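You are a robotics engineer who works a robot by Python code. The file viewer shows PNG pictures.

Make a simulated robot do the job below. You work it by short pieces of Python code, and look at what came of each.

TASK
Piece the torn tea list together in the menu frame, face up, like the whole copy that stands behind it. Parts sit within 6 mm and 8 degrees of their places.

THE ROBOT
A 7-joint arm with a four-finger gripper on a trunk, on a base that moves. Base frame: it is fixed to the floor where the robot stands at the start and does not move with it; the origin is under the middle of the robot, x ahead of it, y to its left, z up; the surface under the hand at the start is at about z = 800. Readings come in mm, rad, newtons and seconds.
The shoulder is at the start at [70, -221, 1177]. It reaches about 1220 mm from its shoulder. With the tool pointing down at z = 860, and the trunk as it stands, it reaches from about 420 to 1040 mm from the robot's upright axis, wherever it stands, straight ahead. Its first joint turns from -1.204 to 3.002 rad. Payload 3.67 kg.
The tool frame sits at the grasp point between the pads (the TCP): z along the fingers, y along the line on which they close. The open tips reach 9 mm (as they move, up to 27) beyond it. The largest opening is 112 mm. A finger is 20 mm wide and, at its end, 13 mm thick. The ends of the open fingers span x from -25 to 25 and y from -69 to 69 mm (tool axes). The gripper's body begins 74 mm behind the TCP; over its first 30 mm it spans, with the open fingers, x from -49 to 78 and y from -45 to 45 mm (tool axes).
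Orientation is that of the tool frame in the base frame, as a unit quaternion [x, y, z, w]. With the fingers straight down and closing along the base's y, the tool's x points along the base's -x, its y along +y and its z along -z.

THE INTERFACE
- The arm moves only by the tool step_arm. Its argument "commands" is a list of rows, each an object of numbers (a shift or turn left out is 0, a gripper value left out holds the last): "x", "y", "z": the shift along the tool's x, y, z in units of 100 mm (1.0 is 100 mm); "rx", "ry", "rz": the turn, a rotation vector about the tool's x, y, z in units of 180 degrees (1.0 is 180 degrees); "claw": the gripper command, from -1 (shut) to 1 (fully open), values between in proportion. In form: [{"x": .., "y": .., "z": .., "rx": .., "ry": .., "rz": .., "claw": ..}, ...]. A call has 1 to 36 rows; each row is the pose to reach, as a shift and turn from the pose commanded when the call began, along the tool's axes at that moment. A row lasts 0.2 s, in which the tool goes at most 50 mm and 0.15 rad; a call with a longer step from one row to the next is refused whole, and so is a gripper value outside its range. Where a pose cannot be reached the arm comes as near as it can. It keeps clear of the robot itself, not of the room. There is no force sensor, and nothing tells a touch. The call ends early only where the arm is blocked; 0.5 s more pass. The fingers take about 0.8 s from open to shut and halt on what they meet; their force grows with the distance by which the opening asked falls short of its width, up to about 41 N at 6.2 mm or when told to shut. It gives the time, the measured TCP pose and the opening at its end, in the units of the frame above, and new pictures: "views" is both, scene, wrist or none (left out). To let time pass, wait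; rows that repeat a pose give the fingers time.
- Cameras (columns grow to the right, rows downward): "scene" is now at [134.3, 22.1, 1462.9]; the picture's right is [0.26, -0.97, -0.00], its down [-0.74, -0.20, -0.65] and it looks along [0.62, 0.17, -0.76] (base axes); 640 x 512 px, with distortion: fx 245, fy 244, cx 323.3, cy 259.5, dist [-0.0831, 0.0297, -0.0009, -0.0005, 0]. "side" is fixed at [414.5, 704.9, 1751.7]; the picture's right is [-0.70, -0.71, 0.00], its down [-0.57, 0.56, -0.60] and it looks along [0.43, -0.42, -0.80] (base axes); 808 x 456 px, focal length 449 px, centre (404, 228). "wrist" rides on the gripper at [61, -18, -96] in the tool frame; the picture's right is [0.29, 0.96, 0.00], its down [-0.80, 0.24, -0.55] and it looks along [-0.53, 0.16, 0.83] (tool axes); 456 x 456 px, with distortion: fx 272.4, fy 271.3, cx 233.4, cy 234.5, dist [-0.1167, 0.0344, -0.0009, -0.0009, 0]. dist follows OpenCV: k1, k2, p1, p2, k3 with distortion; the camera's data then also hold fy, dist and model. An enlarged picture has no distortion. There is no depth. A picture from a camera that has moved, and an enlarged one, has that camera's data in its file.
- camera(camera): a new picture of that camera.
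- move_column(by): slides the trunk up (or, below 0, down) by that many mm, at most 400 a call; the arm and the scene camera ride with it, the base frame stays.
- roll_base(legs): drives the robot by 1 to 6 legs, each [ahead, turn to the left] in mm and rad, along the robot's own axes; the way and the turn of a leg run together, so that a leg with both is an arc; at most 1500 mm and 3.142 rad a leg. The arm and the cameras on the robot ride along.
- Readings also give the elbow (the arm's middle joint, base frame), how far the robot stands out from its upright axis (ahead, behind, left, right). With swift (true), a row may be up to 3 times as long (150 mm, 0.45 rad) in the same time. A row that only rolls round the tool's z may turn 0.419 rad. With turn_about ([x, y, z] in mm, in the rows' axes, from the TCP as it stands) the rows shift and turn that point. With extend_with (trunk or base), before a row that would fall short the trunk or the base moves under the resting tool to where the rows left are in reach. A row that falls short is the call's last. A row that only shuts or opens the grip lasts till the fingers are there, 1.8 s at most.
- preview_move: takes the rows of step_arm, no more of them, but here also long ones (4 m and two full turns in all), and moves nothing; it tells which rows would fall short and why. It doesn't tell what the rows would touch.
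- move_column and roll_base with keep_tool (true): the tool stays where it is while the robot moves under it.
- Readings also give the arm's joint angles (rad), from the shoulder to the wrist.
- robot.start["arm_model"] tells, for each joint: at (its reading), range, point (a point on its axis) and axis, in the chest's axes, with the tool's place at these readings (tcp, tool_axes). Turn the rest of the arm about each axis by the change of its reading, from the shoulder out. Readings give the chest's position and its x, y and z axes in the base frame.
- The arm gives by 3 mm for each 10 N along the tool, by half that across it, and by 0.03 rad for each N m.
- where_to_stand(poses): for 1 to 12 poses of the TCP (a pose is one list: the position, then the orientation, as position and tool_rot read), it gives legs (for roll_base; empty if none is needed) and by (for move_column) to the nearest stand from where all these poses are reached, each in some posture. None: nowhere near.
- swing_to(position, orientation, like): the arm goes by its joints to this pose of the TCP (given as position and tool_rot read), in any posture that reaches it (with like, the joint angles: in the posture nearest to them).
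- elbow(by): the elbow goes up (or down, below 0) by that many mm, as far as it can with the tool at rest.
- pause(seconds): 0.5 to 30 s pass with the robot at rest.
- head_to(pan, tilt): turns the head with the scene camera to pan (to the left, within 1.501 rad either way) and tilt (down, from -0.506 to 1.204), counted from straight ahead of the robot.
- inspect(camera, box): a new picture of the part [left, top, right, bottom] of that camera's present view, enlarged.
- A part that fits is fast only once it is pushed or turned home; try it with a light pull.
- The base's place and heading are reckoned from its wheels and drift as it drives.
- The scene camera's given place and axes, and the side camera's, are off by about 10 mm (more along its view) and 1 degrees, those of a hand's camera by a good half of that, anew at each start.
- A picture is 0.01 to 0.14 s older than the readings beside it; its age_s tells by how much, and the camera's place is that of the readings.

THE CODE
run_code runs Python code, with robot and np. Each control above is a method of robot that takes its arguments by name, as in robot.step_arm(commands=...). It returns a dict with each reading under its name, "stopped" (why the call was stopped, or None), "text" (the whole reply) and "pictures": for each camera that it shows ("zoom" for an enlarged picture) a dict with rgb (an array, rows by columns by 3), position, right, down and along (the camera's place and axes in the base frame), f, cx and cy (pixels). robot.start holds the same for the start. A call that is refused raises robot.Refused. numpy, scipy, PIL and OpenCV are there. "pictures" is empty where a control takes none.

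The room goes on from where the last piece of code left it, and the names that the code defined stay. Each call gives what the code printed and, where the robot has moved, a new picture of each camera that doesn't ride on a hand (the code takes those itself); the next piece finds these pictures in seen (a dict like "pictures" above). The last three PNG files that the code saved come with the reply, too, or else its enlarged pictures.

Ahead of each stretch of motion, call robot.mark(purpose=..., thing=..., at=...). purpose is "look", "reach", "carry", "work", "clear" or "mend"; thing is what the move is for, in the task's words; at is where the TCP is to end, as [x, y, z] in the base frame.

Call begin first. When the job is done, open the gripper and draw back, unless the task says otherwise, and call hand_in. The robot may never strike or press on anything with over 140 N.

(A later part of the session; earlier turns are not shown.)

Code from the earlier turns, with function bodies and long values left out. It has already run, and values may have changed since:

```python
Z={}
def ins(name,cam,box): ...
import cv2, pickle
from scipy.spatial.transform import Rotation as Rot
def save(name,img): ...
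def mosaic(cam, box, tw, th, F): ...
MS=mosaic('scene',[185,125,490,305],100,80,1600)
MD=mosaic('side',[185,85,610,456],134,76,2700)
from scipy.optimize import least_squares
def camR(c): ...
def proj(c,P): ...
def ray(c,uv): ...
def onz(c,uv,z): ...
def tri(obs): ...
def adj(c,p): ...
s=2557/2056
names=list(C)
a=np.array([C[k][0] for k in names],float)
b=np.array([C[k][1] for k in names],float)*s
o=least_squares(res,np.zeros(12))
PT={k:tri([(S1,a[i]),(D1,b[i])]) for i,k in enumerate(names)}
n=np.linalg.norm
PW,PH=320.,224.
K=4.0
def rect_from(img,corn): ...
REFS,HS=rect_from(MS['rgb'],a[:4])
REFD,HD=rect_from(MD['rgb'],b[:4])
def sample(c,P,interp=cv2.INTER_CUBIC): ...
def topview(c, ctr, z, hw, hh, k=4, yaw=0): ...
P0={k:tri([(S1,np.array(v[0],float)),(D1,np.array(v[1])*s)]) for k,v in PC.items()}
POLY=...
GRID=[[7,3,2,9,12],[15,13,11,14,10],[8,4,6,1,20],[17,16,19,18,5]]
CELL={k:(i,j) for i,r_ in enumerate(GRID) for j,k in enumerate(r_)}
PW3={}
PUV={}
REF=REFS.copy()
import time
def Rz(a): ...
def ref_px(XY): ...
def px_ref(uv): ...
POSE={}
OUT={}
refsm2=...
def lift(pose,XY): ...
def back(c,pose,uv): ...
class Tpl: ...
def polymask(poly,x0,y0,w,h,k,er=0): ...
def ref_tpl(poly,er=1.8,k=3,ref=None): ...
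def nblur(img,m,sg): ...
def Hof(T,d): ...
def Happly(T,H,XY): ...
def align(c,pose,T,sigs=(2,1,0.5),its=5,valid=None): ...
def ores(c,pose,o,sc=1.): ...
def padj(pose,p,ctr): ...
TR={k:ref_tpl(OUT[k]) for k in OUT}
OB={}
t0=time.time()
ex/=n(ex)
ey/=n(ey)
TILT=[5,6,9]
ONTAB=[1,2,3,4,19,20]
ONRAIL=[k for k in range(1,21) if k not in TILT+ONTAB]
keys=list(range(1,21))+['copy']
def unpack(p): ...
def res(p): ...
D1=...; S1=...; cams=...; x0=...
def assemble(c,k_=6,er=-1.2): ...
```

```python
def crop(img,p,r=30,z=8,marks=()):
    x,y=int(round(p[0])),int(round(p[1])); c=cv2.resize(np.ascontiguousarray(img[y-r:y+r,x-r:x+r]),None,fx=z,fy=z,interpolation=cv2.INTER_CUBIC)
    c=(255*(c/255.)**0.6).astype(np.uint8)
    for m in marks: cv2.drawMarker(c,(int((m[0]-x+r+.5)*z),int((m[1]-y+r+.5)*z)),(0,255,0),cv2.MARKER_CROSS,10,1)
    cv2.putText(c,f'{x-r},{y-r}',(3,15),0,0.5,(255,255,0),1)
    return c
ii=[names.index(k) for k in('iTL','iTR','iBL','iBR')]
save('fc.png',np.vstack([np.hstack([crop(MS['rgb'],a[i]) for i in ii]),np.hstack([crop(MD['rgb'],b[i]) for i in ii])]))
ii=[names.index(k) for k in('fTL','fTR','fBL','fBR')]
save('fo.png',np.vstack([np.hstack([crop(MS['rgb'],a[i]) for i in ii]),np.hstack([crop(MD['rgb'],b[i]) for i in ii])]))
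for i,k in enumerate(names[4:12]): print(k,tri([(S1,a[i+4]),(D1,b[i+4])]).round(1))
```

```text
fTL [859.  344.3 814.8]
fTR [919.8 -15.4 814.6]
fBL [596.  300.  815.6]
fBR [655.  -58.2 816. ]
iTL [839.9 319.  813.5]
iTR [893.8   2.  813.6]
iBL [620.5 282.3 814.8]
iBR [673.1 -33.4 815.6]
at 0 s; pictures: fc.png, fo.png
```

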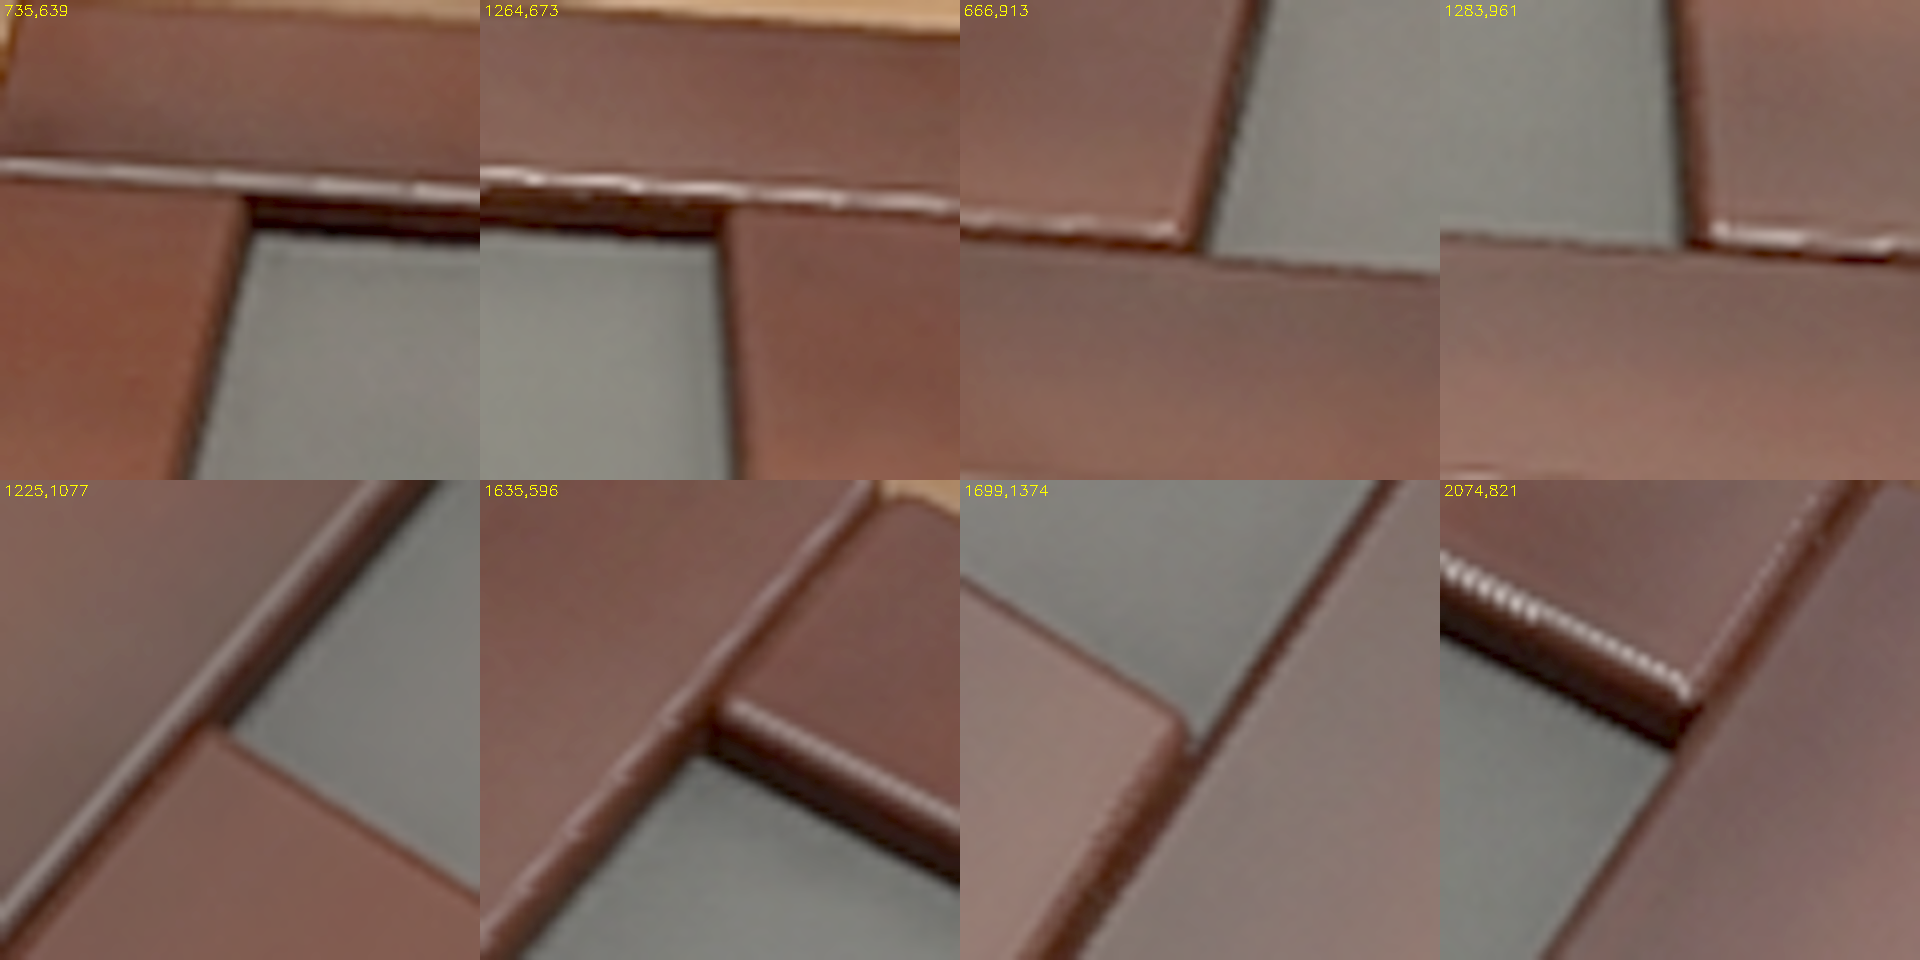

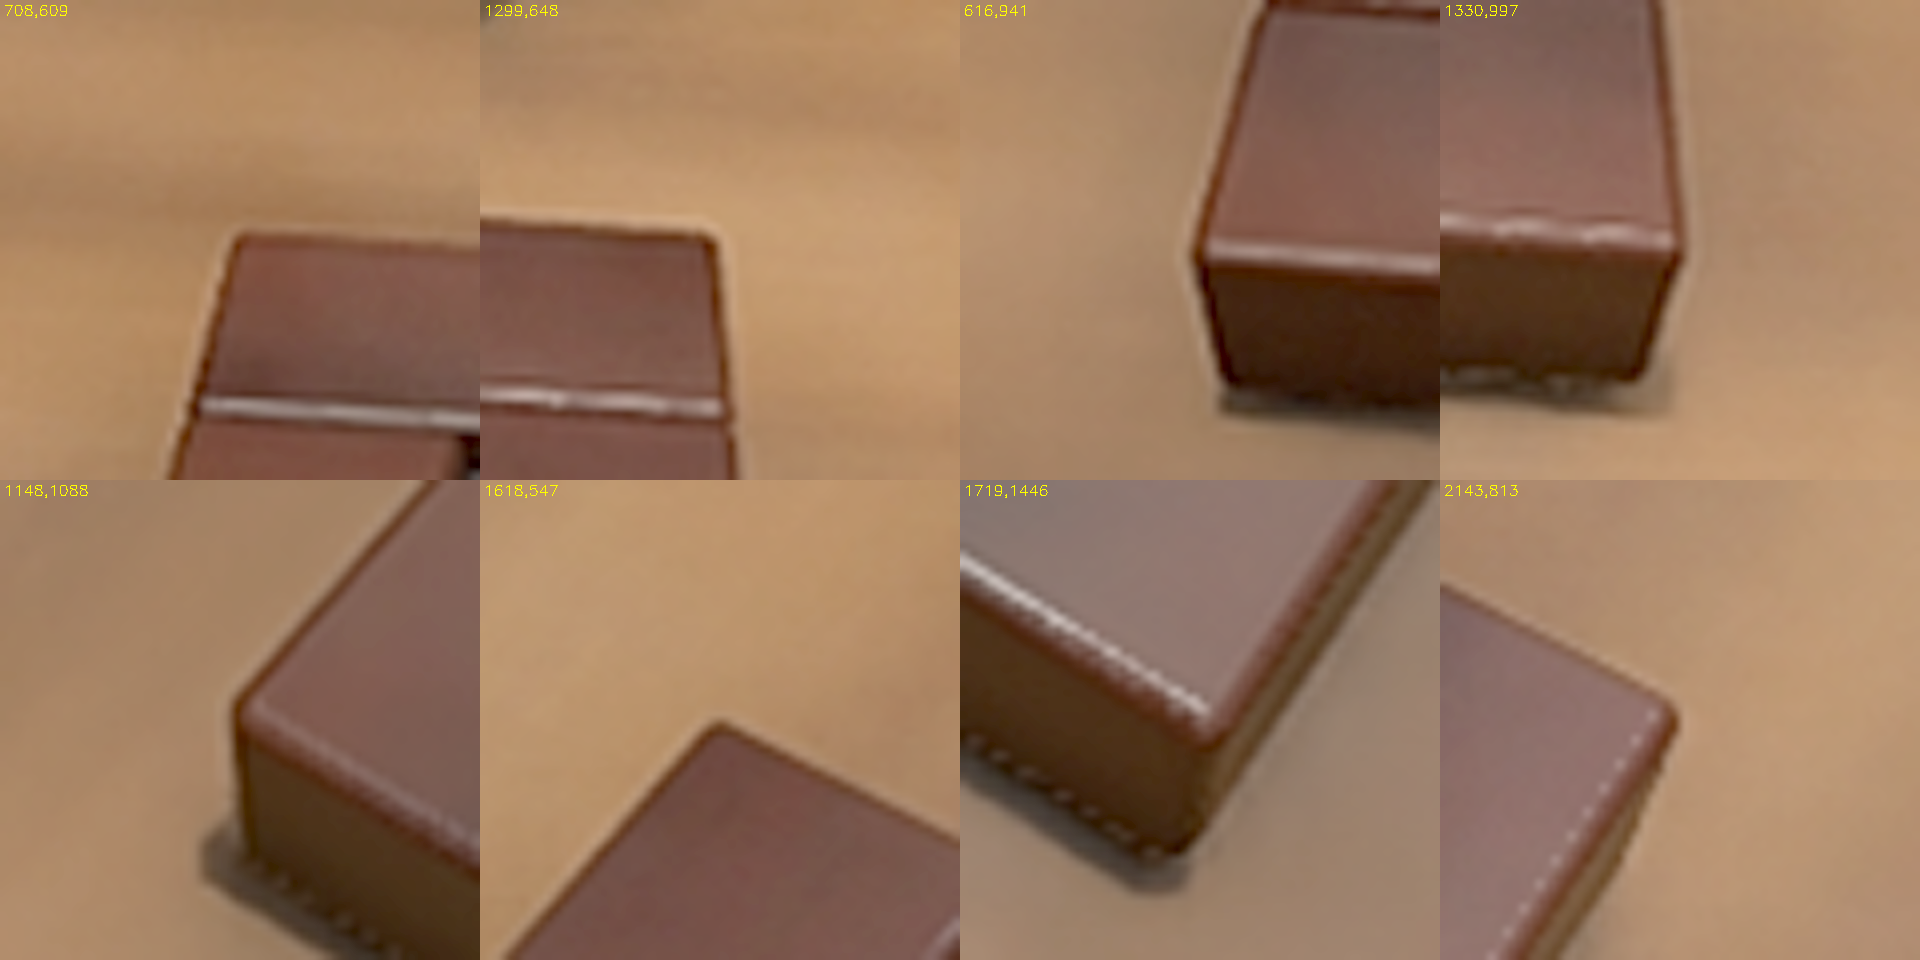

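```python
from scipy.ndimage import map_coordinates
def frame_pose(cx,cy,yaw,z): return (Rz(yaw),np.array([cx,cy,z]))
FP=frame_pose(757,142.3,np.radians(-80.4),811)
def edge_pts(c,pose,A,B,nrm,half=7,N=25,wid=2.5):
    # grey (inside) to red (outside) border along A-B; nrm points outward
    out=[]; A=np.array(A,float);B=np.array(B,float); nrm=np.array(nrm,float); tg=(B-A)/n(B-A); sv=np.arange(-half,half,0.1)
    for f in np.linspace(0,1,N):
        p=A+(B-A)*f; XY=p+sv[:,None,None]*nrm+np.linspace(-wid,wid,11)[None,:,None]*tg
        I=sample(c,lift(pose,XY)).astype(float).mean(1); g=I[:,1]
        gi=np.median(g[:15]); d=np.gradient(cv2.GaussianBlur(g[:,None],(0,0),2).ravel()); th=d.min()*0.6
        i=np.argmax(d<th)
        while i+1<len(d) and d[i+1]<d[i]: i+=1
        out.append(p+sv[i]*nrm)
    return np.array(out)
E={}
for nm,c in(('S',S1),('D',D1)):
    for sd,(A,B,nr) in dict(T=((-150,113),(150,113),(0,1)),B=((-150,-113),(150,-113),(0,-1)),L=((-161,-100),(-161,100),(-1,0)),R=((161,-100),(161,100),(1,0))).items():
        e=edge_pts(c,FP,A,B,nr); ax=1 if sd in'TB' else 0; pf=np.polyfit(e[:,1-ax],e[:,ax],1); E[nm,sd]=proj(c,lift(FP,e))
        print(nm,sd,pf.round(4),(e[:,ax]-np.polyval(pf,e[:,1-ax])).std().round(2))
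for c in(S1,D1): print(((c['position']-FP[1])@FP[0]).round())
```

```text
S T [ -0.0017 113.312 ] 0.05
S B [  -0.0005 -109.704 ] 2.56
S L [   0.001 -160.948] 0.04
S R [  0.0019 160.016 ] 0.04
D T [ -0.0016 113.152 ] 0.03
D B [  -0.0013 -112.276 ] 2.07
D L [   0.0013 -159.212 ] 0.03
D R [  0.0017 160.44  ] 0.06
[  15. -632.  648.]
[-612. -246.  945.]
at 0 s; pictures: none, as the robot has not moved
```

```python
def resample(poly,ds):
    p=np.vstack([poly,poly[:1]]); L=np.r_[0,np.cumsum(n(np.diff(p,axis=0),axis=1))]; t=np.arange(0,L[-1],ds)
    return np.c_[np.interp(t,L,p[:,0]),np.interp(t,L,p[:,1])]
def area(p): return 0.5*np.sum(p[:,0]*np.roll(p[:,1],-1)-p[:,1]*np.roll(p[:,0],-1))
def centroid(p):
    q=np.roll(p,-1,0); w=p[:,0]*q[:,1]-p[:,1]*q[:,0]; return ((p+q)*w[:,None]).sum(0)/(3*w.sum())
def trace(k,c,pose,kk=10):
    poly=OUT[k]; x0,y0=np.floor(poly[:,0].min())-6,np.ceil(poly[:,1].max())+6; w=int((poly[:,0].max()+6-x0)*kk); h=int((y0-poly[:,1].min()+6)*kk)
    j,i=np.meshgrid(np.arange(w),np.arange(h)); XY=np.dstack([x0+(j+.5)/kk,y0-(i+.5)/kk]); I=sample(c,lift(pose,XY))
    Bl=I[...,2].astype(np.float32); band=(polymask(poly,x0,y0,w,h,kk,-3.2)>0); inner=polymask(poly,x0,y0,w,h,kk,2.5)>0
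    mx=cv2.dilate(Bl,np.ones((25,25))); wh=np.percentile(mx[polymask(poly,x0,y0,w,h,kk,0)>polymask(poly,x0,y0,w,h,kk,0.5)],40)
    m=((Bl>0.5*(wh+75))&band)|inner
    m=cv2.morphologyEx(m.astype(np.uint8),cv2.MORPH_CLOSE,np.ones((3,3)))
    cs,_=cv2.findContours(m,cv2.RETR_EXTERNAL,cv2.CHAIN_APPROX_NONE); cc=max(cs,key=cv2.contourArea)
    f=np.zeros_like(m); cv2.drawContours(f,[cc],-1,1,-1); f=cv2.morphologyEx(f,cv2.MORPH_OPEN,cv2.getStructuringElement(cv2.MORPH_ELLIPSE,(7,7)))
    cs,_=cv2.findContours(f,cv2.RETR_EXTERNAL,cv2.CHAIN_APPROX_NONE); cc=max(cs,key=cv2.contourArea)
    cc=cv2.approxPolyDP(cc,1.3,True)[:,0].astype(float); p=np.c_[x0+(cc[:,0]+.5)/kk,y0-(cc[:,1]+.5)/kk]
    return p if area(p)>0 else p[::-1]
FINE={k:trace(k,D1,POSE[k]) for k in range(1,21)}
CEN={k:centroid(FINE[k]) for k in FINE}
img=np.full((int(232*6),int(328*6),3),255,np.uint8)
def topx(p): return np.round(np.c_[(p[:,0]+164)*6,(116-p[:,1])*6]*16).astype(np.int32)
for k in FINE:
    cv2.fillPoly(img,[topx(FINE[k])],(180,210,240) if sum(CELL[k])%2 else (240,210,170),cv2.LINE_AA,4); cv2.polylines(img,[topx(FINE[k])],True,(0,0,0),1,cv2.LINE_AA,4)
    cv2.putText(img,str(k),tuple(int(v) for v in topx(CEN[k][None])[0]//16),0,1,(0,0,0),2)
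cv2.polylines(img,[topx(np.array([[-160,-112],[160,-112],[160,112],[-160,112.]]))],True,(255,0,0),1,cv2.LINE_AA,4)
save('outl.png',img)
def sdist(poly,pts): return -np.array([cv2.pointPolygonTest(poly.astype(np.float32).reshape(-1,1,2),(float(x),float(y)),True) for x,y in pts])
for k in FINE:
    i,j=CELL[k]
    for (ii,jj) in((i,j+1),(i+1,j)):
        if ii<4 and jj<5:
            d=sdist(FINE[GRID[ii][jj]],resample(FINE[k],0.5)); d=d[d<2.5]; print(k,GRID[ii][jj],np.percentile(d,[3,50,90]).round(2),end=' | ')
    print()
al=np.vstack(list(FINE.values())); print(al.min(0),al.max(0))
```

```text
1 20 [0.97 1.17 1.29] | 1 18 [0.92 1.05 1.14] | 
2 9 [0.87 0.99 1.11] | 2 11 [0.72 0.91 1.13] | 
3 2 [1.01 1.15 1.25] | 3 13 [0.71 0.84 0.94] | 
4 6 [0.98 1.08 1.16] | 4 16 [0.59 0.81 0.9 ] | 

6 1 [0.88 0.94 1.04] | 6 19 [0.87 1.04 1.12] | 
7 3 [0.63 0.8  0.9 ] | 7 15 [0.6  0.86 0.96] | 
8 4 [0.8  0.93 1.01] | 8 17 [0.87 0.98 1.1 ] | 
9 12 [0.77 0.91 1.02] | 9 14 [0.53 0.9  1.21] | 
10 20 [0.66 0.9  1.06] | 
11 14 [0.16 0.58 0.72] | 11 6 [0.7  0.95 1.09] | 
12 10 [0.87 1.02 1.14] | 
13 11 [0.59 0.76 0.93] | 13 4 [0.43 0.66 0.82] | 
14 10 [0.99 1.13 1.27] | 14 1 [0.86 0.97 1.1 ] | 
15 13 [0.66 0.81 0.93] | 15 8 [0.77 0.94 1.02] | 
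16 19 [0.41 0.69 0.9 ] | 
17 16 [0.38 0.52 0.67] | 
18 5 [0.67 0.9  1.01] | 
19 18 [0.2  0.35 0.52] | 
20 5 [0.69 0.84 0.98] | 
[-159.65 -112.65] [159.65 111.55]
at 0 s; pictures: outl.png
```

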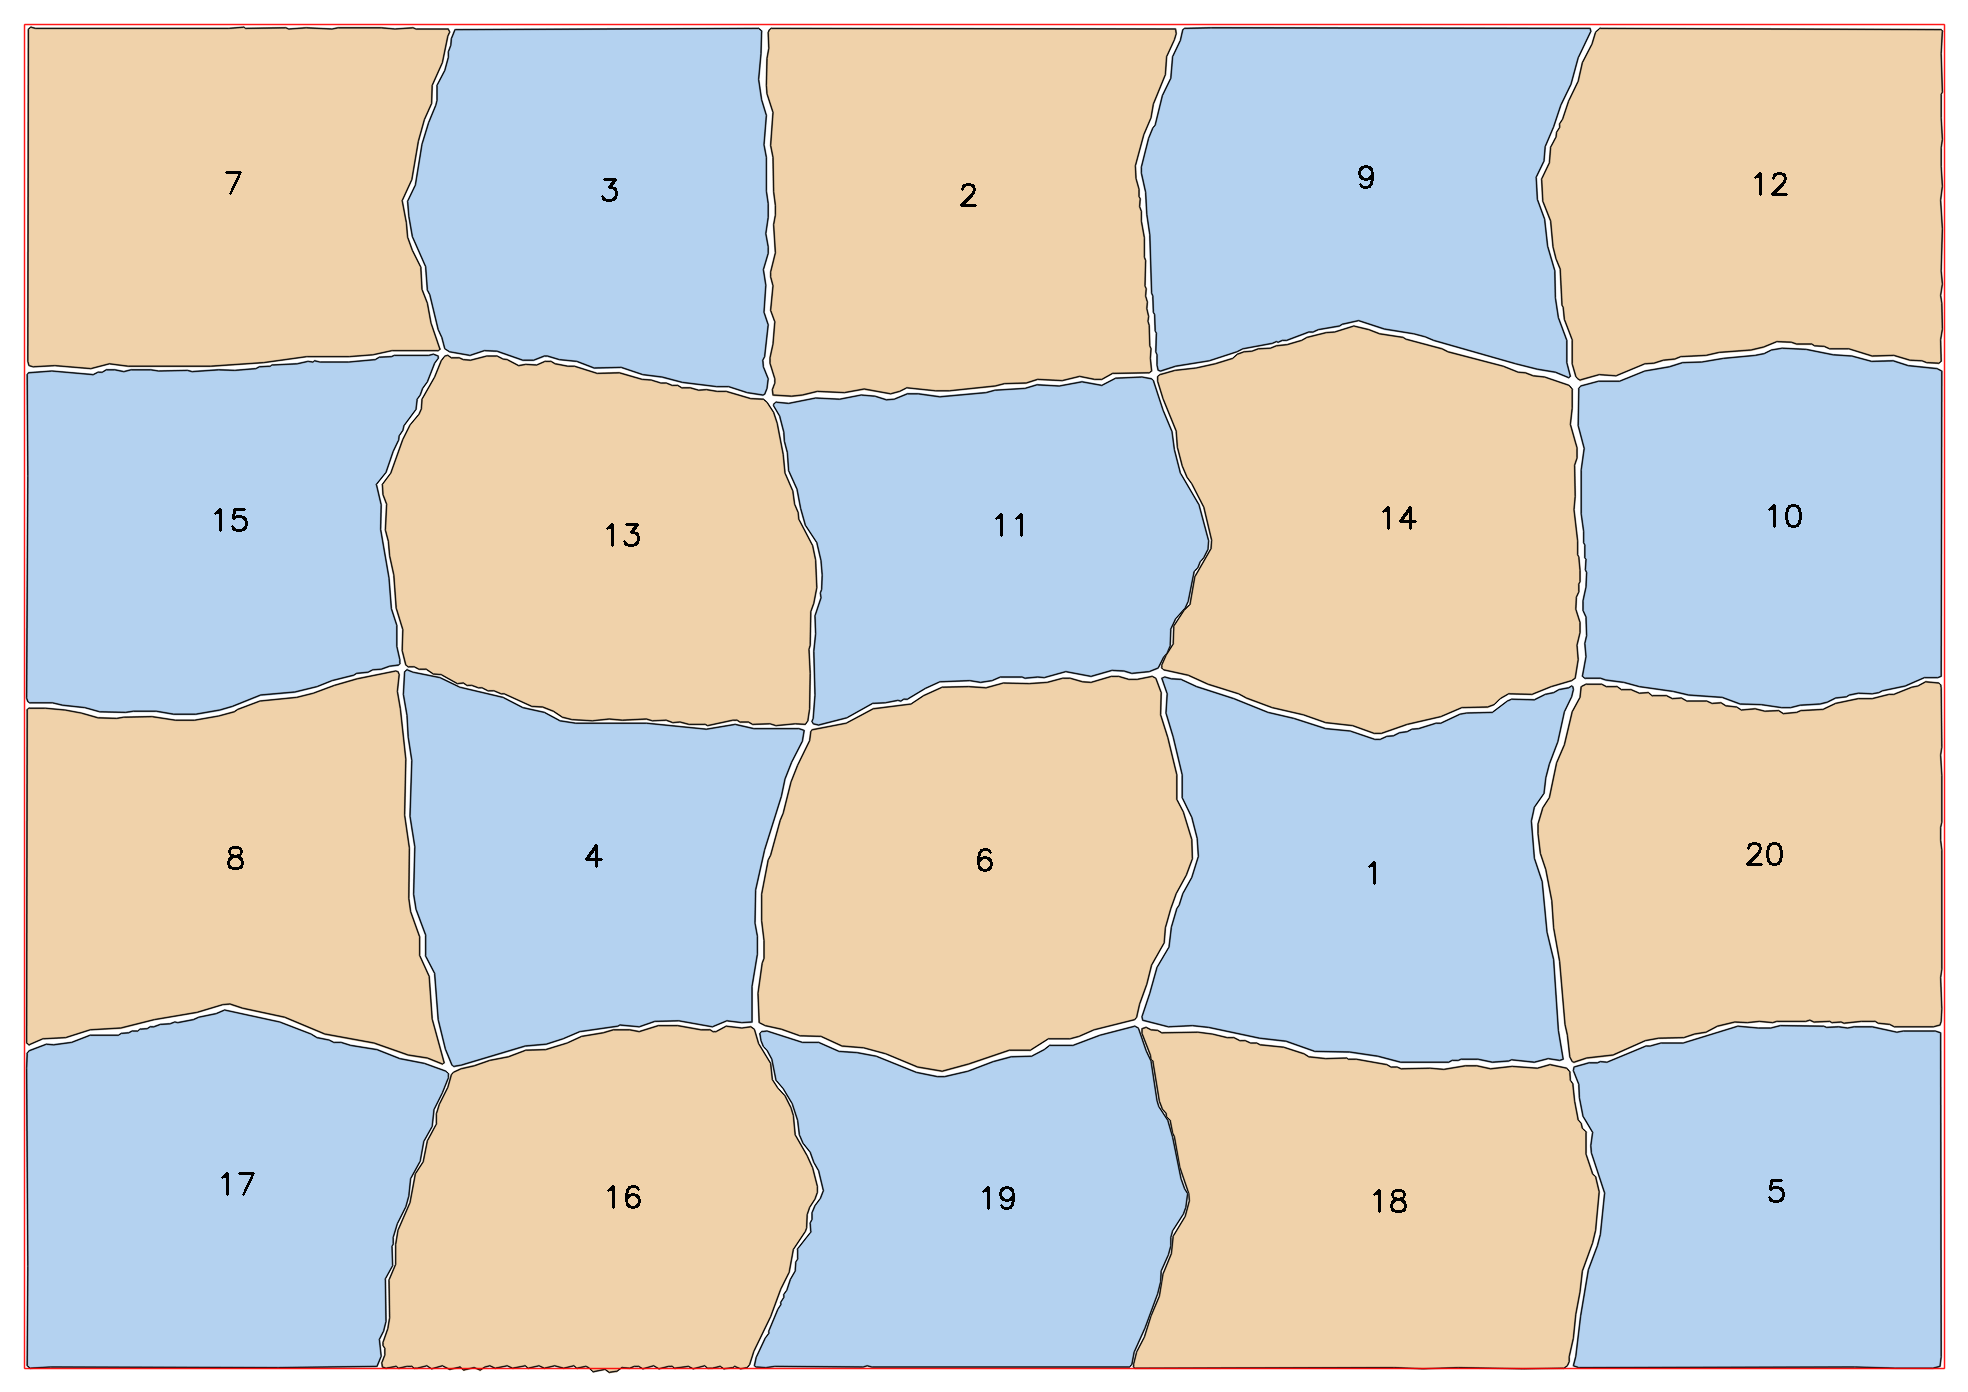

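```python
FP=frame_pose(0,0,np.radians(-80.4-0.09),811.4); FP=(FP[0],lift(frame_pose(757,142.3,np.radians(-80.4),811.4),np.array([-0.45,0.55])))
def inF(P): return (np.asarray(P)-FP[1])@FP[0]
for nm,c,uv in(('backL',S1,(441,351)),('frontL',S1,(79,992)),('frontR',S1,(1968,1146)),('backR',S1,(1700,422)),('D backL',D1,np.array((48,990))*s),('D backR',D1,np.array((1137,26))*s),('card',S1,(1800,590)),('card2',S1,(1735,430))):
    print(nm,inF(onz(c,np.array(uv,float),799.3)).round(0))
print('dado',inF(tri([(S1,np.array((1364,262.))),(D1,np.array((880,100))*s)])).round(0))
for k in range(1,21): print(k,inF(lift(POSE[k],CEN[k])).round(0),round((np.degrees(np.arctan2(POSE[k][0][1,0],POSE[k][0][0,0]))+80.5+180)%360-180))
print('copy',inF(lift(POSE['copy'],np.array([[-160,-112],[160,-112],[160,112.]]))).round())
print('robot',inF([0,0,0]))
sc=robot.start['pictures']['scene']
for uv in((140,258),(62,362),(8,425),(275,335),(376,346),(418,362)): print(uv,inF(onz(sc,np.array(uv,float),0)).round())
def toolR(yaw):  # fingers down; yaw 0: tool x = -x, y=+y
    return Rz(yaw)@np.diag([-1,1,-1.])
ps=[list(np.r_[lift(POSE[k],CEN[k])[:2],830])+list(Rot.from_matrix(toolR(0.17)).as_quat()) for k in(1,20,9,18,19,2)]
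ps+=[list(np.r_[lift(FP,CEN[k])[:2],840])+list(Rot.from_matrix(toolR(0.17)).as_quat()) for k in(17,19,5)]
print(robot.where_to_stand(poses=ps)['text'])
```

```text
backL [-477.  470.  -12.]
frontL [-477. -164.  -12.]
frontR [ 476. -164.  -12.]
backR [479. 471. -12.]
D backL [-478.  472.  -12.]
D backR [478. 470. -12.]
card [503. 273. -12.]
card2 [503. 463. -12.]
dado [211. 482.  90.]
1 [-405.  412.   -8.] 98
2 [-307.  391.   -8.] 16
3 [-403.  307.   -8.] 26
4 [-265.  289.   -8.] 157
5 [-426.  177.   -3.] -69
6 [-381.   73.   -3.] -3
7 [-285.  107.   -0.] -69
8 [-262.   -8.   -0.] 75
9 [-402.  -73.   -3.] -173
10 [-61. 208.  -0.] 5
11 [ 57. 212.  -0.] 147
12 [171. 212.  -0.] 31
13 [285. 212.  -0.] 118
14 [400. 212.  -0.] -111
15 [264. 108.  -0.] -96
16 [400. 107.  -0.] 110
17 [ 285. -103.   -0.] -114
18 [ 394. -104.   -0.] -21
19 [267. 357.  -8.] -159
20 [384. 367.  -8.] -62
copy [[-165.  274.   -6.]
 [ 155.  275.   -6.]
 [ 154.  387.  188.]]
robot [  15.72385802 -770.65644451 -811.4       ]
(140, 258) [-1593.   463.  -811.]
(62, 362) [-1587.  -368.  -811.]
(8, 425) [-1586.  -663.  -811.]
(275, 335) [-342.  -52. -811.]
(376, 346) [ 284.  -62. -811.]
(418, 362) [ 529. -139. -811.]
legs: [[0.0, 0.675], [480.2, 0.0], [0.0, -0.675]]
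by: 200.0
at 0 s; pictures: scene, side
```

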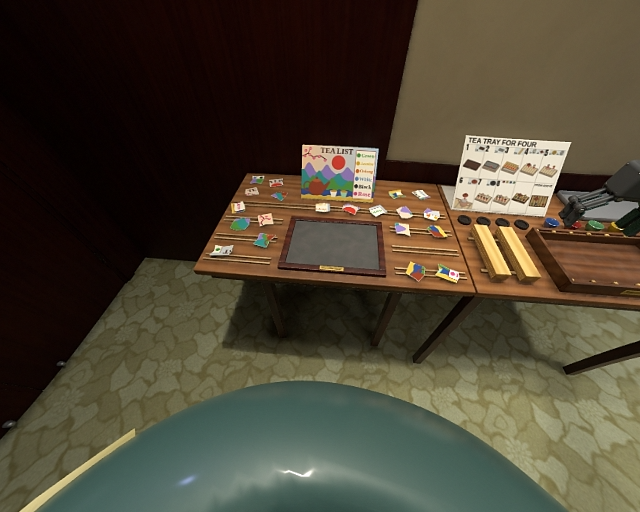

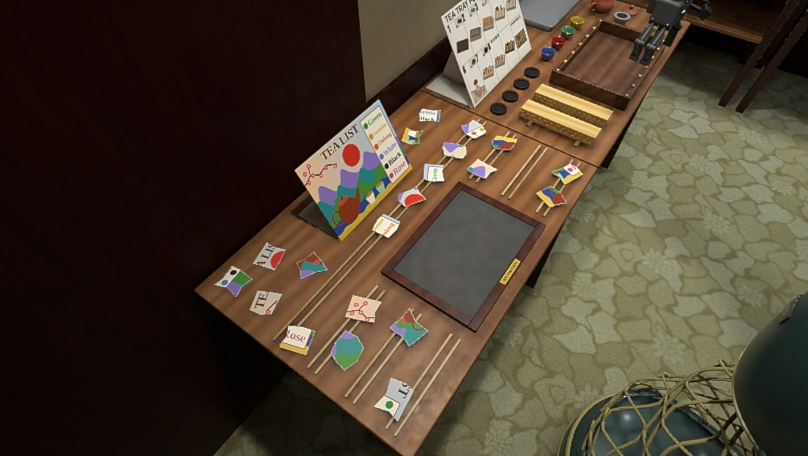

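```python
AM=robot.start['arm_model']; Q0=np.array(AM['at']); QR=np.array(AM['range']); AP=np.array(AM['point']); AX=np.array(AM['axis']); AX/=n(AX,axis=1,keepdims=True)
T0R=np.array(AM['tool_axes']).T; T0P=np.array(AM['tcp'])
def rod(a,t):
    Kx=np.array([[0,-a[2],a[1]],[a[2],0,-a[0]],[-a[1],a[0],0]]); return np.eye(3)+np.sin(t)*Kx+(1-np.cos(t))*Kx@Kx
def fk(q):
    R=np.eye(3); t=np.zeros(3); pts=[]; axs=[]
    for i in range(7):
        pts.append(R@AP[i]+t); axs.append(R@AX[i]); Ri=rod(AX[i],q[i]-Q0[i]); t=t+R@(AP[i]-Ri@AP[i]); R=R@Ri
    return R@T0R,R@T0P+t,np.array(pts),np.array(axs)
def ik(Rg,pg,q,its=60,pull=0.15):
    q=q.copy(); mid=QR.mean(1); hw=(QR[:,1]-QR[:,0])/2
    for _ in range(its):
        R,p,pts,axs=fk(q); e=np.r_[(pg-p)/500,Rot.from_matrix(Rg@R.T).as_rotvec()]
        J=np.r_[np.cross(axs,p-pts).T/500,axs.T]; Ji=J.T@np.linalg.inv(J@J.T+1e-4*np.eye(6))
        g=-((q-mid)/hw)**7; g[6]=0
        dq=Ji@e+(np.eye(7)-Ji@J)@g*pull; dq*=min(1,0.3/max(np.abs(dq).max(),1e-9)); q=q+dq; q[:6]=np.clip(q[:6],QR[:6,0],QR[:6,1])
    return q,n(e[:3])*500,np.minimum(q-QR[:,0],QR[:,1]-q)[:6]
tg=[inF(lift(POSE[k],CEN[k]))[:2] for k in(1,20,9,18,5,14)]+[CEN[k] for k in(17,19,5,7,12)]
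for X,Y,hd,dz in[(-230,-520,0,100),(-230,-500,0,0),(-230,-520,10,100),(-230,-520,20,100),(-230,-520,20,200),(-200,-520,25,100),(-160,-540,30,100),(-160,-540,30,0),(-120,-540,35,100)]:
    Rb=Rz(np.radians(90+hd)); out=[]
    for p in tg:
        pg=Rb.T@(np.r_[p,25]-[X,Y,1177+dz-811]); q,e,m=ik(toolR(0),pg,Q0); out.append(f'{m.min():.2f}/{m.argmin()+1}'+('!' if e>2 else ''))
    print(X,Y,hd,dz,out)
```

```text
-230 -520 0 100 ['0.14/2', '0.78/2', '0.00/2!', '0.44/4', '0.24/2', '0.85/2', '0.14/4', '0.10/4', '0.15/4', '0.19/2', '0.49/4']
-230 -500 0 0 ['0.21/2', '0.76/2', '0.00/2!', '0.34/4', '0.26/2', '0.77/1', '0.01/4', '0.00/4!', '0.02/4', '0.22/2', '0.37/4']
-230 -520 10 100 ['0.26/2', '0.99/2', '0.00/2!', '0.41/1', '0.22/2', '0.85/1', '0.06/4', '0.03/4', '0.10/4', '0.36/2', '0.42/4']
-230 -520 20 100 ['0.35/2', '0.99/1', '0.03/2', '0.13/1', '0.22/2', '0.70/1', '0.00/4!', '0.00/4!', '0.06/4', '0.31/4', '0.36/4']
-230 -520 20 200 ['0.33/2', '0.94/4', '0.34/2', '0.32/1', '0.19/2', '0.93/1', '0.14/4', '0.12/4', '0.20/4', '0.43/4', '0.48/4']
-200 -520 25 100 ['0.38/2', '0.89/1', '0.05/2', '0.00/1!', '0.25/2', '0.61/1', '0.00/4!', '0.00/4!', '0.02/4', '0.28/4', '0.32/4']
-160 -540 30 100 ['0.42/2', '0.83/1', '0.06/2', '0.00/1!', '0.29/2', '0.56/1', '0.00/4', '0.00/4!', '0.01/4', '0.31/4', '0.31/4']
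-160 -540 30 0 ['0.42/2', '0.66/1', '0.11/2', '0.03/1', '0.32/2', '0.48/1', '0.00/4!', '0.00/4!', '0.00/4!', '0.23/4', '0.24/4']
-120 -540 35 100 ['0.46/2', '0.74/1', '0.08/2', '0.27/4', '0.31/2', '0.49/1', '0.00/4', '0.00/4!', '0.00/4!', '0.30/4', '0.27/4']
at 0 s; pictures: none, as the robot has not moved
```

```python
FINE[16][:,1]=np.maximum(FINE[16][:,1],-111.9)
DEN={k:resample(FINE[k],0.25) for k in FINE}
def gframe(k,th,off):
    # closing axis at angle th in the sheet; u runs along the pads, v along the closing axis
    v=np.array([np.cos(th),np.sin(th)]); u=np.array([v[1],-v[0]]); p=DEN[k]-CEN[k]
    return p@u-off,p@v,u,v
def gwidth(k,th,off):
    U,V,u,v=gframe(k,th,off); m=(np.abs(U)<=25)&(np.abs(U)>=5); return V[m].max()-V[m].min()
def ginfo(k,th,off,tol=0.45):
    U,V,u,v=gframe(k,th,off); m=(np.abs(U)<=25)&(np.abs(U)>=5); hi,lo=V[m].max(),V[m].min()
    A=U[m&(V>hi-tol)]; B=U[m&(V<lo+tol)]
    stab=min(A.max()-B.min(),B.max()-A.min())   # lever that resists a turn, in the weaker sense
    cover=min(max(A.max(),B.max())+off,-(min(A.min(),B.min())+off))
    return dict(w=hi-lo,c=CEN[k]+u*off+v*(hi+lo)/2,A=(A.min(),A.max()),B=(B.min(),B.max()),stab=stab,cover=cover,th=th,off=off)
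CAND={}
for k in range(1,21):
    ths=np.radians(np.arange(0,180,0.5)); L=[]
    for off in(-8,-4,0,4,8):
        w=np.array([gwidth(k,t,off) for t in ths])
        for i in range(len(ths)):
            if 0<i<len(ths)-1 and w[i]<=w[i-1] and w[i]<w[i+1] or (i==0 and w[0]<=gwidth(k,-.009,off) and w[0]<w[1]) or (i==len(ths)-1 and w[i]<=w[i-1] and w[i]<gwidth(k,np.pi,off)):
                g=ginfo(k,ths[i],off); g['rise']=min(gwidth(k,ths[i]+d,off) for d in(-.07,.07))-w[i]
                if g['stab']>5: L.append(g)
    L.sort(key=lambda g:-(g['stab']-abs(g['off'])*0.7)); CAND[k]=L; seen_=[]
    print('piece',k)
    for g in L:
        if any(abs((g['th']-t+np.pi/2)%np.pi-np.pi/2)<0.3 for t in seen_): continue
        seen_.append(g['th']); print('   th %.1f off %d w %.1f stab %.0f cover %.0f rise %.2f'%(np.degrees(g['th']),g['off'],g['w'],g['stab'],g['cover'],g['rise']),np.round(g['A']),np.round(g['B']))
```

```text
piece 1
   th 89.0 off 0 w 60.9 stab 20 cover 25 rise 1.16 [-25.  25.] [ 5. 24.]
   th 3.0 off 8 w 69.7 stab 12 cover 17 rise 0.58 [-25.  23.] [11. 13.]
piece 2
   th 0.0 off 8 w 63.9 stab 44 cover 17 rise 3.31 [-25.  20.] [-25.  23.]
   th 90.0 off 0 w 60.9 stab 15 cover 25 rise 1.05 [-25.  25.] [-25. -10.]
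piece 3
   th 1.0 off 0 w 59.4 stab 17 cover 15 rise 0.83 [-15.  22.] [5. 6.]
   th 82.5 off 4 w 60.4 stab 10 cover 21 rise 0.49 [15. 19.] [-25.  25.]
piece 4
   th 79.5 off -8 w 63.3 stab 19 cover 17 rise 1.39 [-25.  25.] [-8. -6.]
   th 3.0 off -8 w 66.4 stab 14 cover 6 rise 0.47 [-13. -11.] [-25.  14.]
piece 5
   th 0.5 off 0 w 61.2 stab 48 cover 25 rise 2.88 [-25.  25.] [-23.  25.]
   th 90.0 off 4 w 57.0 stab 35 cover 21 rise 2.11 [-10.  15.] [-25.  25.]
piece 6
   th 161.0 off 4 w 67.1 stab 25 cover 15 rise 1.11 [-15.  10.] [-19.  11.]
   th 104.0 off 0 w 61.4 stab 21 cover 12 rise 0.71 [-11.   7.] [-14.  12.]
piece 7
   th 0.0 off 4 w 68.7 stab 47 cover 21 rise 3.18 [-25.  22.] [-25.  25.]
   th 90.5 off -4 w 56.8 stab 30 cover 21 rise 1.87 [-25.  25.] [-23.   5.]
piece 8
   th 2.0 off 0 w 67.5 stab 6 cover -13 rise 0.31 [19. 25.] [13. 25.]
   th 85.0 off 8 w 63.5 stab 9 cover 17 rise 0.66 [16. 18.] [-25.  25.]
piece 9
   th 90.0 off 0 w 55.6 stab 50 cover 25 rise 3.91 [-25.  25.] [-25.  25.]
   th 177.0 off 0 w 71.7 stab 20 cover 25 rise 1.89 [5. 7.] [-25.  25.]
piece 10
   th 0.5 off 8 w 60.5 stab 42 cover 17 rise 2.50 [-25.  17.] [-25.  17.]
   th 89.0 off 4 w 58.8 stab 11 cover 4 rise -0.03 [-5. 10.] [-8.  6.]
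piece 11
   th 7.0 off 0 w 68.7 stab 20 cover 25 rise 1.77 [5. 7.] [-25.  25.]
   th 97.0 off 0 w 52.3 stab 7 cover 23 rise 1.57 [-25. -18.] [-25.  23.]
   th 159.0 off 0 w 76.2 stab 5 cover 8 rise 0.04 [7. 8.] [-8. 12.]
piece 12
   th 90.0 off 8 w 55.8 stab 49 cover 17 rise 3.32 [-25.  24.] [-25.  24.]
   th 0.0 off 0 w 65.5 stab 31 cover 25 rise 1.83 [-25.  25.] [-8.  6.]
piece 13
   th 80.5 off 0 w 57.4 stab 23 cover 15 rise 1.04 [-15.  22.] [-8.  8.]
   th 14.5 off 8 w 69.2 stab 16 cover 15 rise 0.49 [-23.   7.] [-9. -5.]
piece 14
   th 1.0 off 0 w 70.0 stab 37 cover 23 rise 2.21 [-14.  19.] [-25.  23.]
   th 76.0 off 0 w 65.1 stab 22 cover 9 rise 1.19 [-13.   9.] [-13.   9.]
   th 103.0 off 8 w 67.2 stab 11 cover 3 rise 0.61 [-25.  -5.] [-16. -11.]
piece 15
   th 179.5 off -8 w 62.5 stab 39 cover 17 rise 2.67 [-21.  25.] [-14.  25.]
   th 92.0 off -4 w 57.6 stab 31 cover 21 rise 1.55 [-25.  25.] [-15.   6.]
piece 16
   th 160.0 off 4 w 64.2 stab 20 cover 8 rise 0.84 [-12.   9.] [-11.  11.]
   th 90.0 off 0 w 57.1 stab 16 cover 25 rise 0.84 [ 8. 25.] [-25.  24.]
   th 40.5 off -4 w 75.4 stab 11 cover 2 rise 3.95 [-5.  6.] [-5.  6.]
piece 17
   th 90.0 off 0 w 58.8 stab 20 cover 25 rise 1.68 [5. 7.] [-25.  25.]
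   th 166.5 off 4 w 69.2 stab 15 cover 21 rise 0.71 [ 9. 12.] [-25.  25.]
piece 18
   th 177.5 off 0 w 75.8 stab 20 cover 25 rise 1.83 [-25.  25.] [5. 7.]
   th 89.5 off -8 w 56.0 stab 7 cover 14 rise 0.30 [-25. -18.] [-25.  22.]
piece 19
   th 89.0 off -8 w 55.0 stab 31 cover 17 rise 3.47 [-25.  25.] [-25.   6.]
   th 176.0 off -4 w 70.2 stab 19 cover 21 rise 1.96 [-25.  25.] [ 6. 10.]
piece 20
   th 0.0 off 0 w 67.3 stab 20 cover 25 rise 1.29 [-25.  25.] [-8. -5.]
   th 97.5 off -8 w 62.2 stab 13 cover 17 rise 0.57 [-15. -12.] [-25.  25.]
at 0 s; pictures: none, as the robot has not moved
```

```python
def bright(im,g=0.45): return (255*(im/255.)**g).astype(np.uint8)
zl=ins('fl','wrist',[30,120,170,290]); zr=ins('fr','wrist',[280,200,420,370])
save('fing.png',np.hstack([cv2.resize(bright(z['rgb']),None,fx=2,fy=2,interpolation=cv2.INTER_CUBIC) for z in(zl,zr)]))
res_=[]
for X in(-280,-240,-200,-160):
  for Y in(-560,-530,-500):
    for hd in(0,10,20):
      for dz in(100,170):
        Rb=Rz(np.radians(90+hd)); out=[]
        for p in tg:
            pg=Rb.T@(np.r_[p,25]-[X,Y,1177+dz-811]); q,e,m=ik(toolR(0),pg,Q0,its=30); out.append(m.min()-e/100)
        res_.append((round(min(out),2),X,Y,hd,dz,np.round(out,2)))
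res_.sort(key=lambda r:-r[0])
for r in res_[:10]: print(r)
```

```text
fl {'f': 677.7, 'cx': 579.7, 'cy': 307.5, 'rgb': (456, 456, 3)}
fr {'f': 675.0, 'cx': -80.7, 'cy': 90.4, 'rgb': (456, 456, 3)}
(np.float64(0.14), -280, -560, 20, 170, array([0.34, 0.66, 0.18, 0.27, 0.21, 0.94, 0.14, 0.16, 0.26, 0.46, 0.56]))
(np.float64(0.09), -280, -530, 20, 170, array([0.33, 0.82, 0.2 , 0.18, 0.19, 0.87, 0.09, 0.11, 0.22, 0.4 , 0.5 ]))
(np.float64(0.09), -240, -530, 20, 170, array([0.29, 0.92, 0.1 , 0.24, 0.15, 0.86, 0.1 , 0.09, 0.18, 0.41, 0.47]))
(np.float64(0.07), -240, -560, 20, 170, array([0.31, 0.79, 0.07, 0.32, 0.18, 0.92, 0.15, 0.14, 0.22, 0.47, 0.53]))
(np.float64(0.06), -280, -500, 10, 170, array([0.19, 0.86, 0.17, 0.48, 0.06, 0.98, 0.1 , 0.11, 0.2 , 0.41, 0.49]))
(np.float64(0.05), -280, -560, 20, 100, array([0.34, 0.78, 0.13, 0.19, 0.22, 0.76, 0.05, 0.07, 0.18, 0.38, 0.49]))
(np.float64(0.05), -280, -530, 10, 170, array([0.2 , 0.71, 0.05, 0.54, 0.08, 1.03, 0.15, 0.15, 0.25, 0.47, 0.55]))
(np.float64(0.05), -280, -500, 20, 170, array([0.32, 0.94, 0.24, 0.09, 0.17, 0.81, 0.05, 0.06, 0.17, 0.34, 0.44]))
(np.float64(0.05), -240, -500, 10, 170, array([0.17, 0.96, 0.11, 0.49, 0.05, 0.97, 0.12, 0.09, 0.16, 0.42, 0.46]))
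(np.float64(0.05), -240, -500, 20, 170, array([0.28, 1.04, 0.16, 0.17, 0.13, 0.81, 0.06, 0.05, 0.13, 0.35, 0.41]))
at 0 s; pictures: fing.png
```

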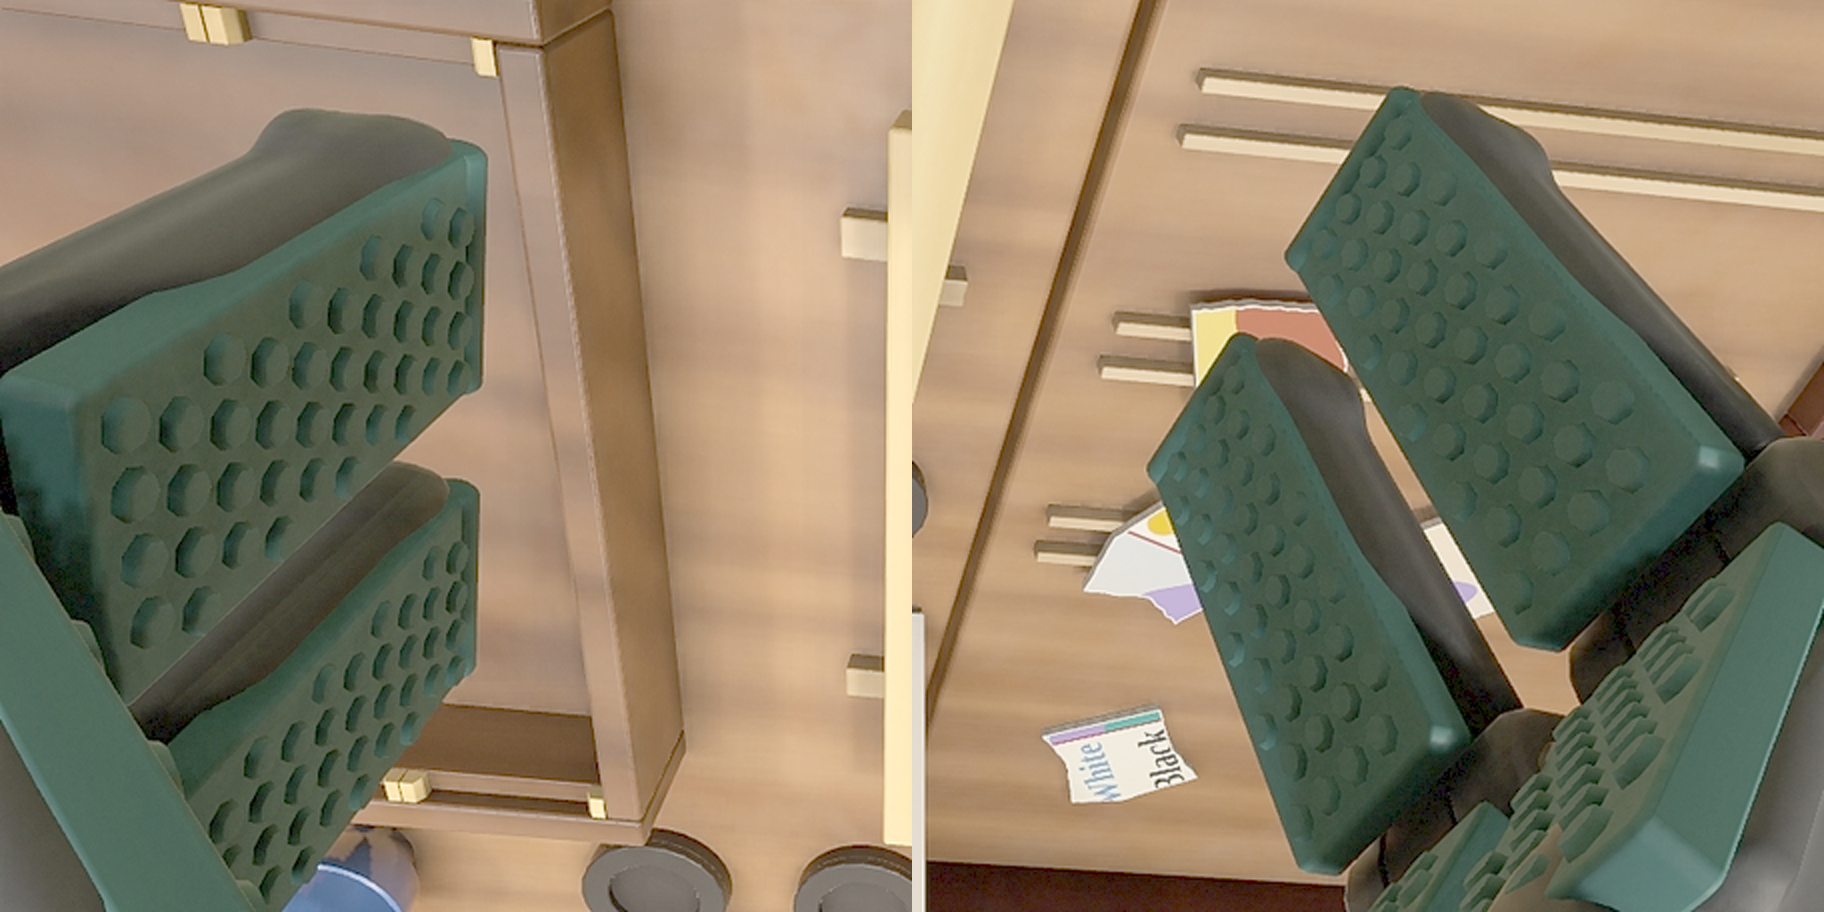

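```python
def tpose(r): return (Rot.from_quat(r['tool_rot']).as_matrix(),np.array(r['position'],float))
def to_tool(c,tp):
    c=dict(c); R,p=tp; c['position']=(c['position']-p)@R
    for k in('right','down','along'): c[k]=c[k]@R
    return c
def from_tool(c,tp):
    c=dict(c); R,p=tp; c['position']=R@c['position']+p
    for k in('right','down','along'): c[k]=R@c[k]
    return c
tp0=tpose(robot.start); W0=to_tool(robot.start['pictures']['wrist'],tp0); print(W0['position'],camR(W0))
MOUNT={k:W0[k] for k in('position','right','down','along')}
def wcam(z,he,tp=None):
    c=dict(z); c.update(MOUNT); c=adj(c,he); return c if tp is None else from_tool(c,tp)
Lp=np.array([(487,149),(482,390),(479,484),(476,676)])/2-.25; Rp=np.array([(478,87),(372,258),(321,334),(234,468)])/2-.25
def res(p):
    xs=np.array([15+p[6],15-p[6],-15+p[6],-15-p[6]]); r=[]
    for z,uv,y in((zl,Lp,-55.95),(zr,Rp,55.95)):
        r.append((proj(wcam(z,p[:6]),np.c_[xs,np.full(4,y),np.full(4,9.)])-uv).ravel())
    return np.r_[np.concatenate(r),p[:6]/[5,5,5,.007,.007,.007],(p[6]-10)/1]
sol=least_squares(res,np.r_[np.zeros(6),10]); print(sol.x.round(4),sol.fun.round(1)); HE=sol.x[:6].copy()
print(np.sqrt(np.diag(np.linalg.inv(sol.jac.T@sol.jac))).round(4))
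# check the tips in the fixed cameras
ims=[]
for nm,pp in(('gside',cams['D']),('gscene',cams['S'])):
    c=dict(Z[nm]); c.update({k:pp[k] for k in('position','right','down','along')}); im=bright(c['rgb'],.6).copy()
    for y in(-56,56):
        for x in(25,5,-5,-25):
            u=proj(c,tp0[0]@np.array([x,y,9.])+tp0[1]); cv2.drawMarker(im,(int(round(u[0])),int(round(u[1]))),(255,0,0),cv2.MARKER_CROSS,7,1)
    save(nm+'.png',im)
```

```text
[ 60.66635687 -20.72156636 -96.22156636] [[ 0.28970123  0.95711603 -0.00145254]
 [-0.79765577  0.24059626 -0.55304494]
 [-0.5289787   0.16137643  0.83315016]]
[ 4.6515  4.1868  1.3011 -0.007   0.0001  0.0036 10.1071] [ 0.4  0.1 -0.  -0.4  0.3  2.8 -0.5 -2.4  1.9 -1.7 -1.5  0.3 -0.1 -0.3 -0.9  1.6  0.9  0.8  0.3 -1.   0.   0.5  0.1]
[0.4744 0.6717 0.3523 0.0041 0.0045 0.0024 0.0751]
at 0 s; pictures: gside.png, gscene.png
```

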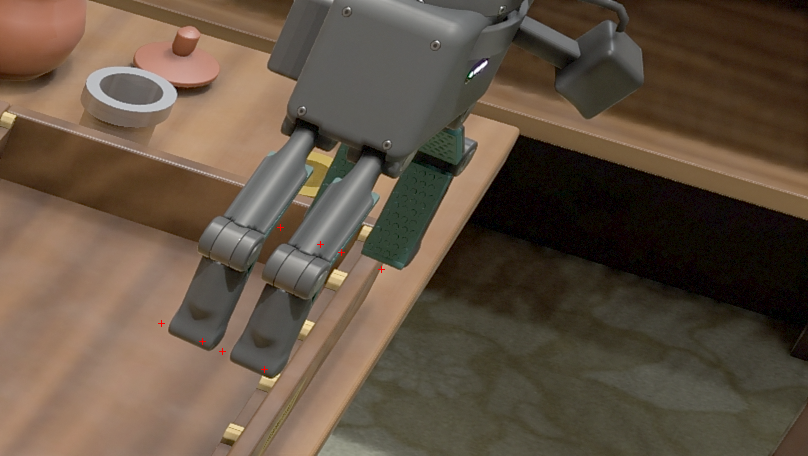

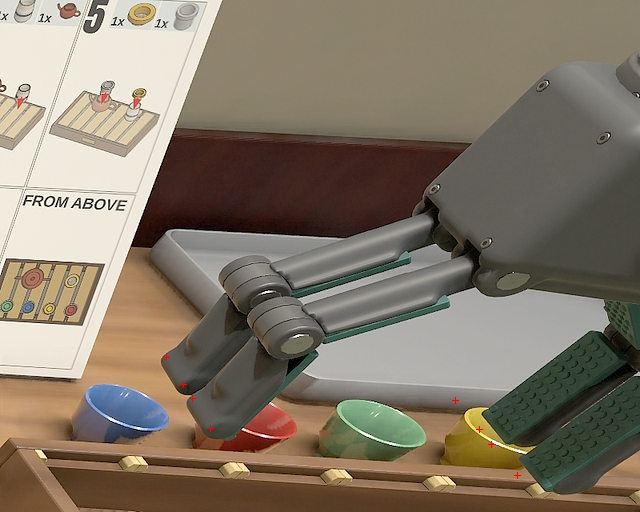

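```python
res_=[]
for X in(-380,-330,-280):
  for Y in(-610,-580,-550):
    for hd in(15,22,30):
      for dz in(60,120,180):
        Rb=Rz(np.radians(90+hd)); out=[]
        for p in tg:
            pg=Rb.T@(np.r_[p,25]-[X,Y,1177+dz-811]); q,e,m=ik(toolR(0),pg,Q0,its=30); out.append(m.min()-e/100)
        res_.append((float(round(min(out),2)),X,Y,hd,dz,np.round(out,2)))
res_.sort(key=lambda r:-r[0])
for r in res_[:12]: print(r)
```

```text
(0.18, -330, -580, 22, 180, array([0.42, 0.33, 0.32, 0.27, 0.3 , 1.03, 0.18, 0.23, 0.36, 0.5 , 0.66]))
(0.18, -280, -580, 22, 180, array([0.38, 0.52, 0.21, 0.26, 0.25, 0.98, 0.18, 0.2 , 0.3 , 0.5 , 0.61]))
(0.16, -330, -550, 15, 180, array([0.3 , 0.38, 0.22, 0.41, 0.18, 1.07, 0.16, 0.2 , 0.33, 0.48, 0.62]))
(0.16, -280, -610, 30, 180, array([0.53, 0.29, 0.36, 0.16, 0.4 , 0.87, 0.19, 0.22, 0.34, 0.51, 0.64]))
(0.15, -280, -610, 22, 120, array([0.39, 0.42, 0.18, 0.26, 0.27, 0.89, 0.15, 0.17, 0.28, 0.5 , 0.61]))
(0.14, -330, -580, 15, 120, array([0.31, 0.21, 0.15, 0.37, 0.21, 0.98, 0.14, 0.18, 0.3 , 0.48, 0.62]))
(0.14, -330, -580, 30, 180, array([0.57, 0.21, 0.28, 0.31, 0.45, 0.79, 0.14, 0.21, 0.35, 0.45, 0.64]))
(0.13, -330, -550, 22, 180, array([0.41, 0.5 , 0.29, 0.2 , 0.29, 0.94, 0.13, 0.18, 0.31, 0.44, 0.6 ]))
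(0.13, -280, -550, 22, 180, array([0.37, 0.71, 0.23, 0.17, 0.23, 0.9 , 0.13, 0.15, 0.25, 0.44, 0.54]))
(0.11, -280, -610, 30, 120, array([0.53, 0.51, 0.31, 0.16, 0.39, 0.68, 0.11, 0.14, 0.26, 0.45, 0.58]))
(0.1, -380, -550, 30, 180, array([0.62, 0.1 , 0.18, 0.43, 0.53, 0.71, 0.11, 0.21, 0.32, 0.41, 0.54]))
(0.1, -330, -580, 22, 120, array([0.42, 0.41, 0.26, 0.23, 0.3 , 0.84, 0.1 , 0.15, 0.29, 0.43, 0.59]))
at 0 s; pictures: none, as the robot has not moved
```

```python
z1=ins('a','scene',[0,300,265,512]); z2=ins('b','side',[380,210,808,456])
sc=robot.start['pictures']['scene']; im=bright(sc['rgb'],.6).copy(); sd=robot.start['pictures']['side']; im2=bright(sd['rgb'],.6).copy()
goal=lift(FP,np.array([-300,-575.])); print(goal)
for c,i_ in((sc,im),(sd,im2)):
  for f in(0,1):
    t=np.linspace(0,2*np.pi,100); P=np.c_[goal[0]*f+300*np.cos(t),goal[1]*f+300*np.sin(t),0*t]
    for u in proj(c,P):
        if np.abs(u).max()<2000: cv2.circle(i_,(int(u[0]),int(u[1])),1,(255,0,0),-1)
save('a.png',bright(z1['rgb'],.6)); save('b.png',im); save('c.png',im2)
```

```text
a {'f': 548.2, 'cx': 765.3, 'cy': -91.7, 'rgb': (512, 640, 3)}
b {'f': 832.9, 'cx': 59.1, 'cy': 33.4, 'rgb': (456, 808, 3)}
[140.80368043 343.71110308 811.4       ]
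at 0 s; pictures: a.png, b.png, c.png
```

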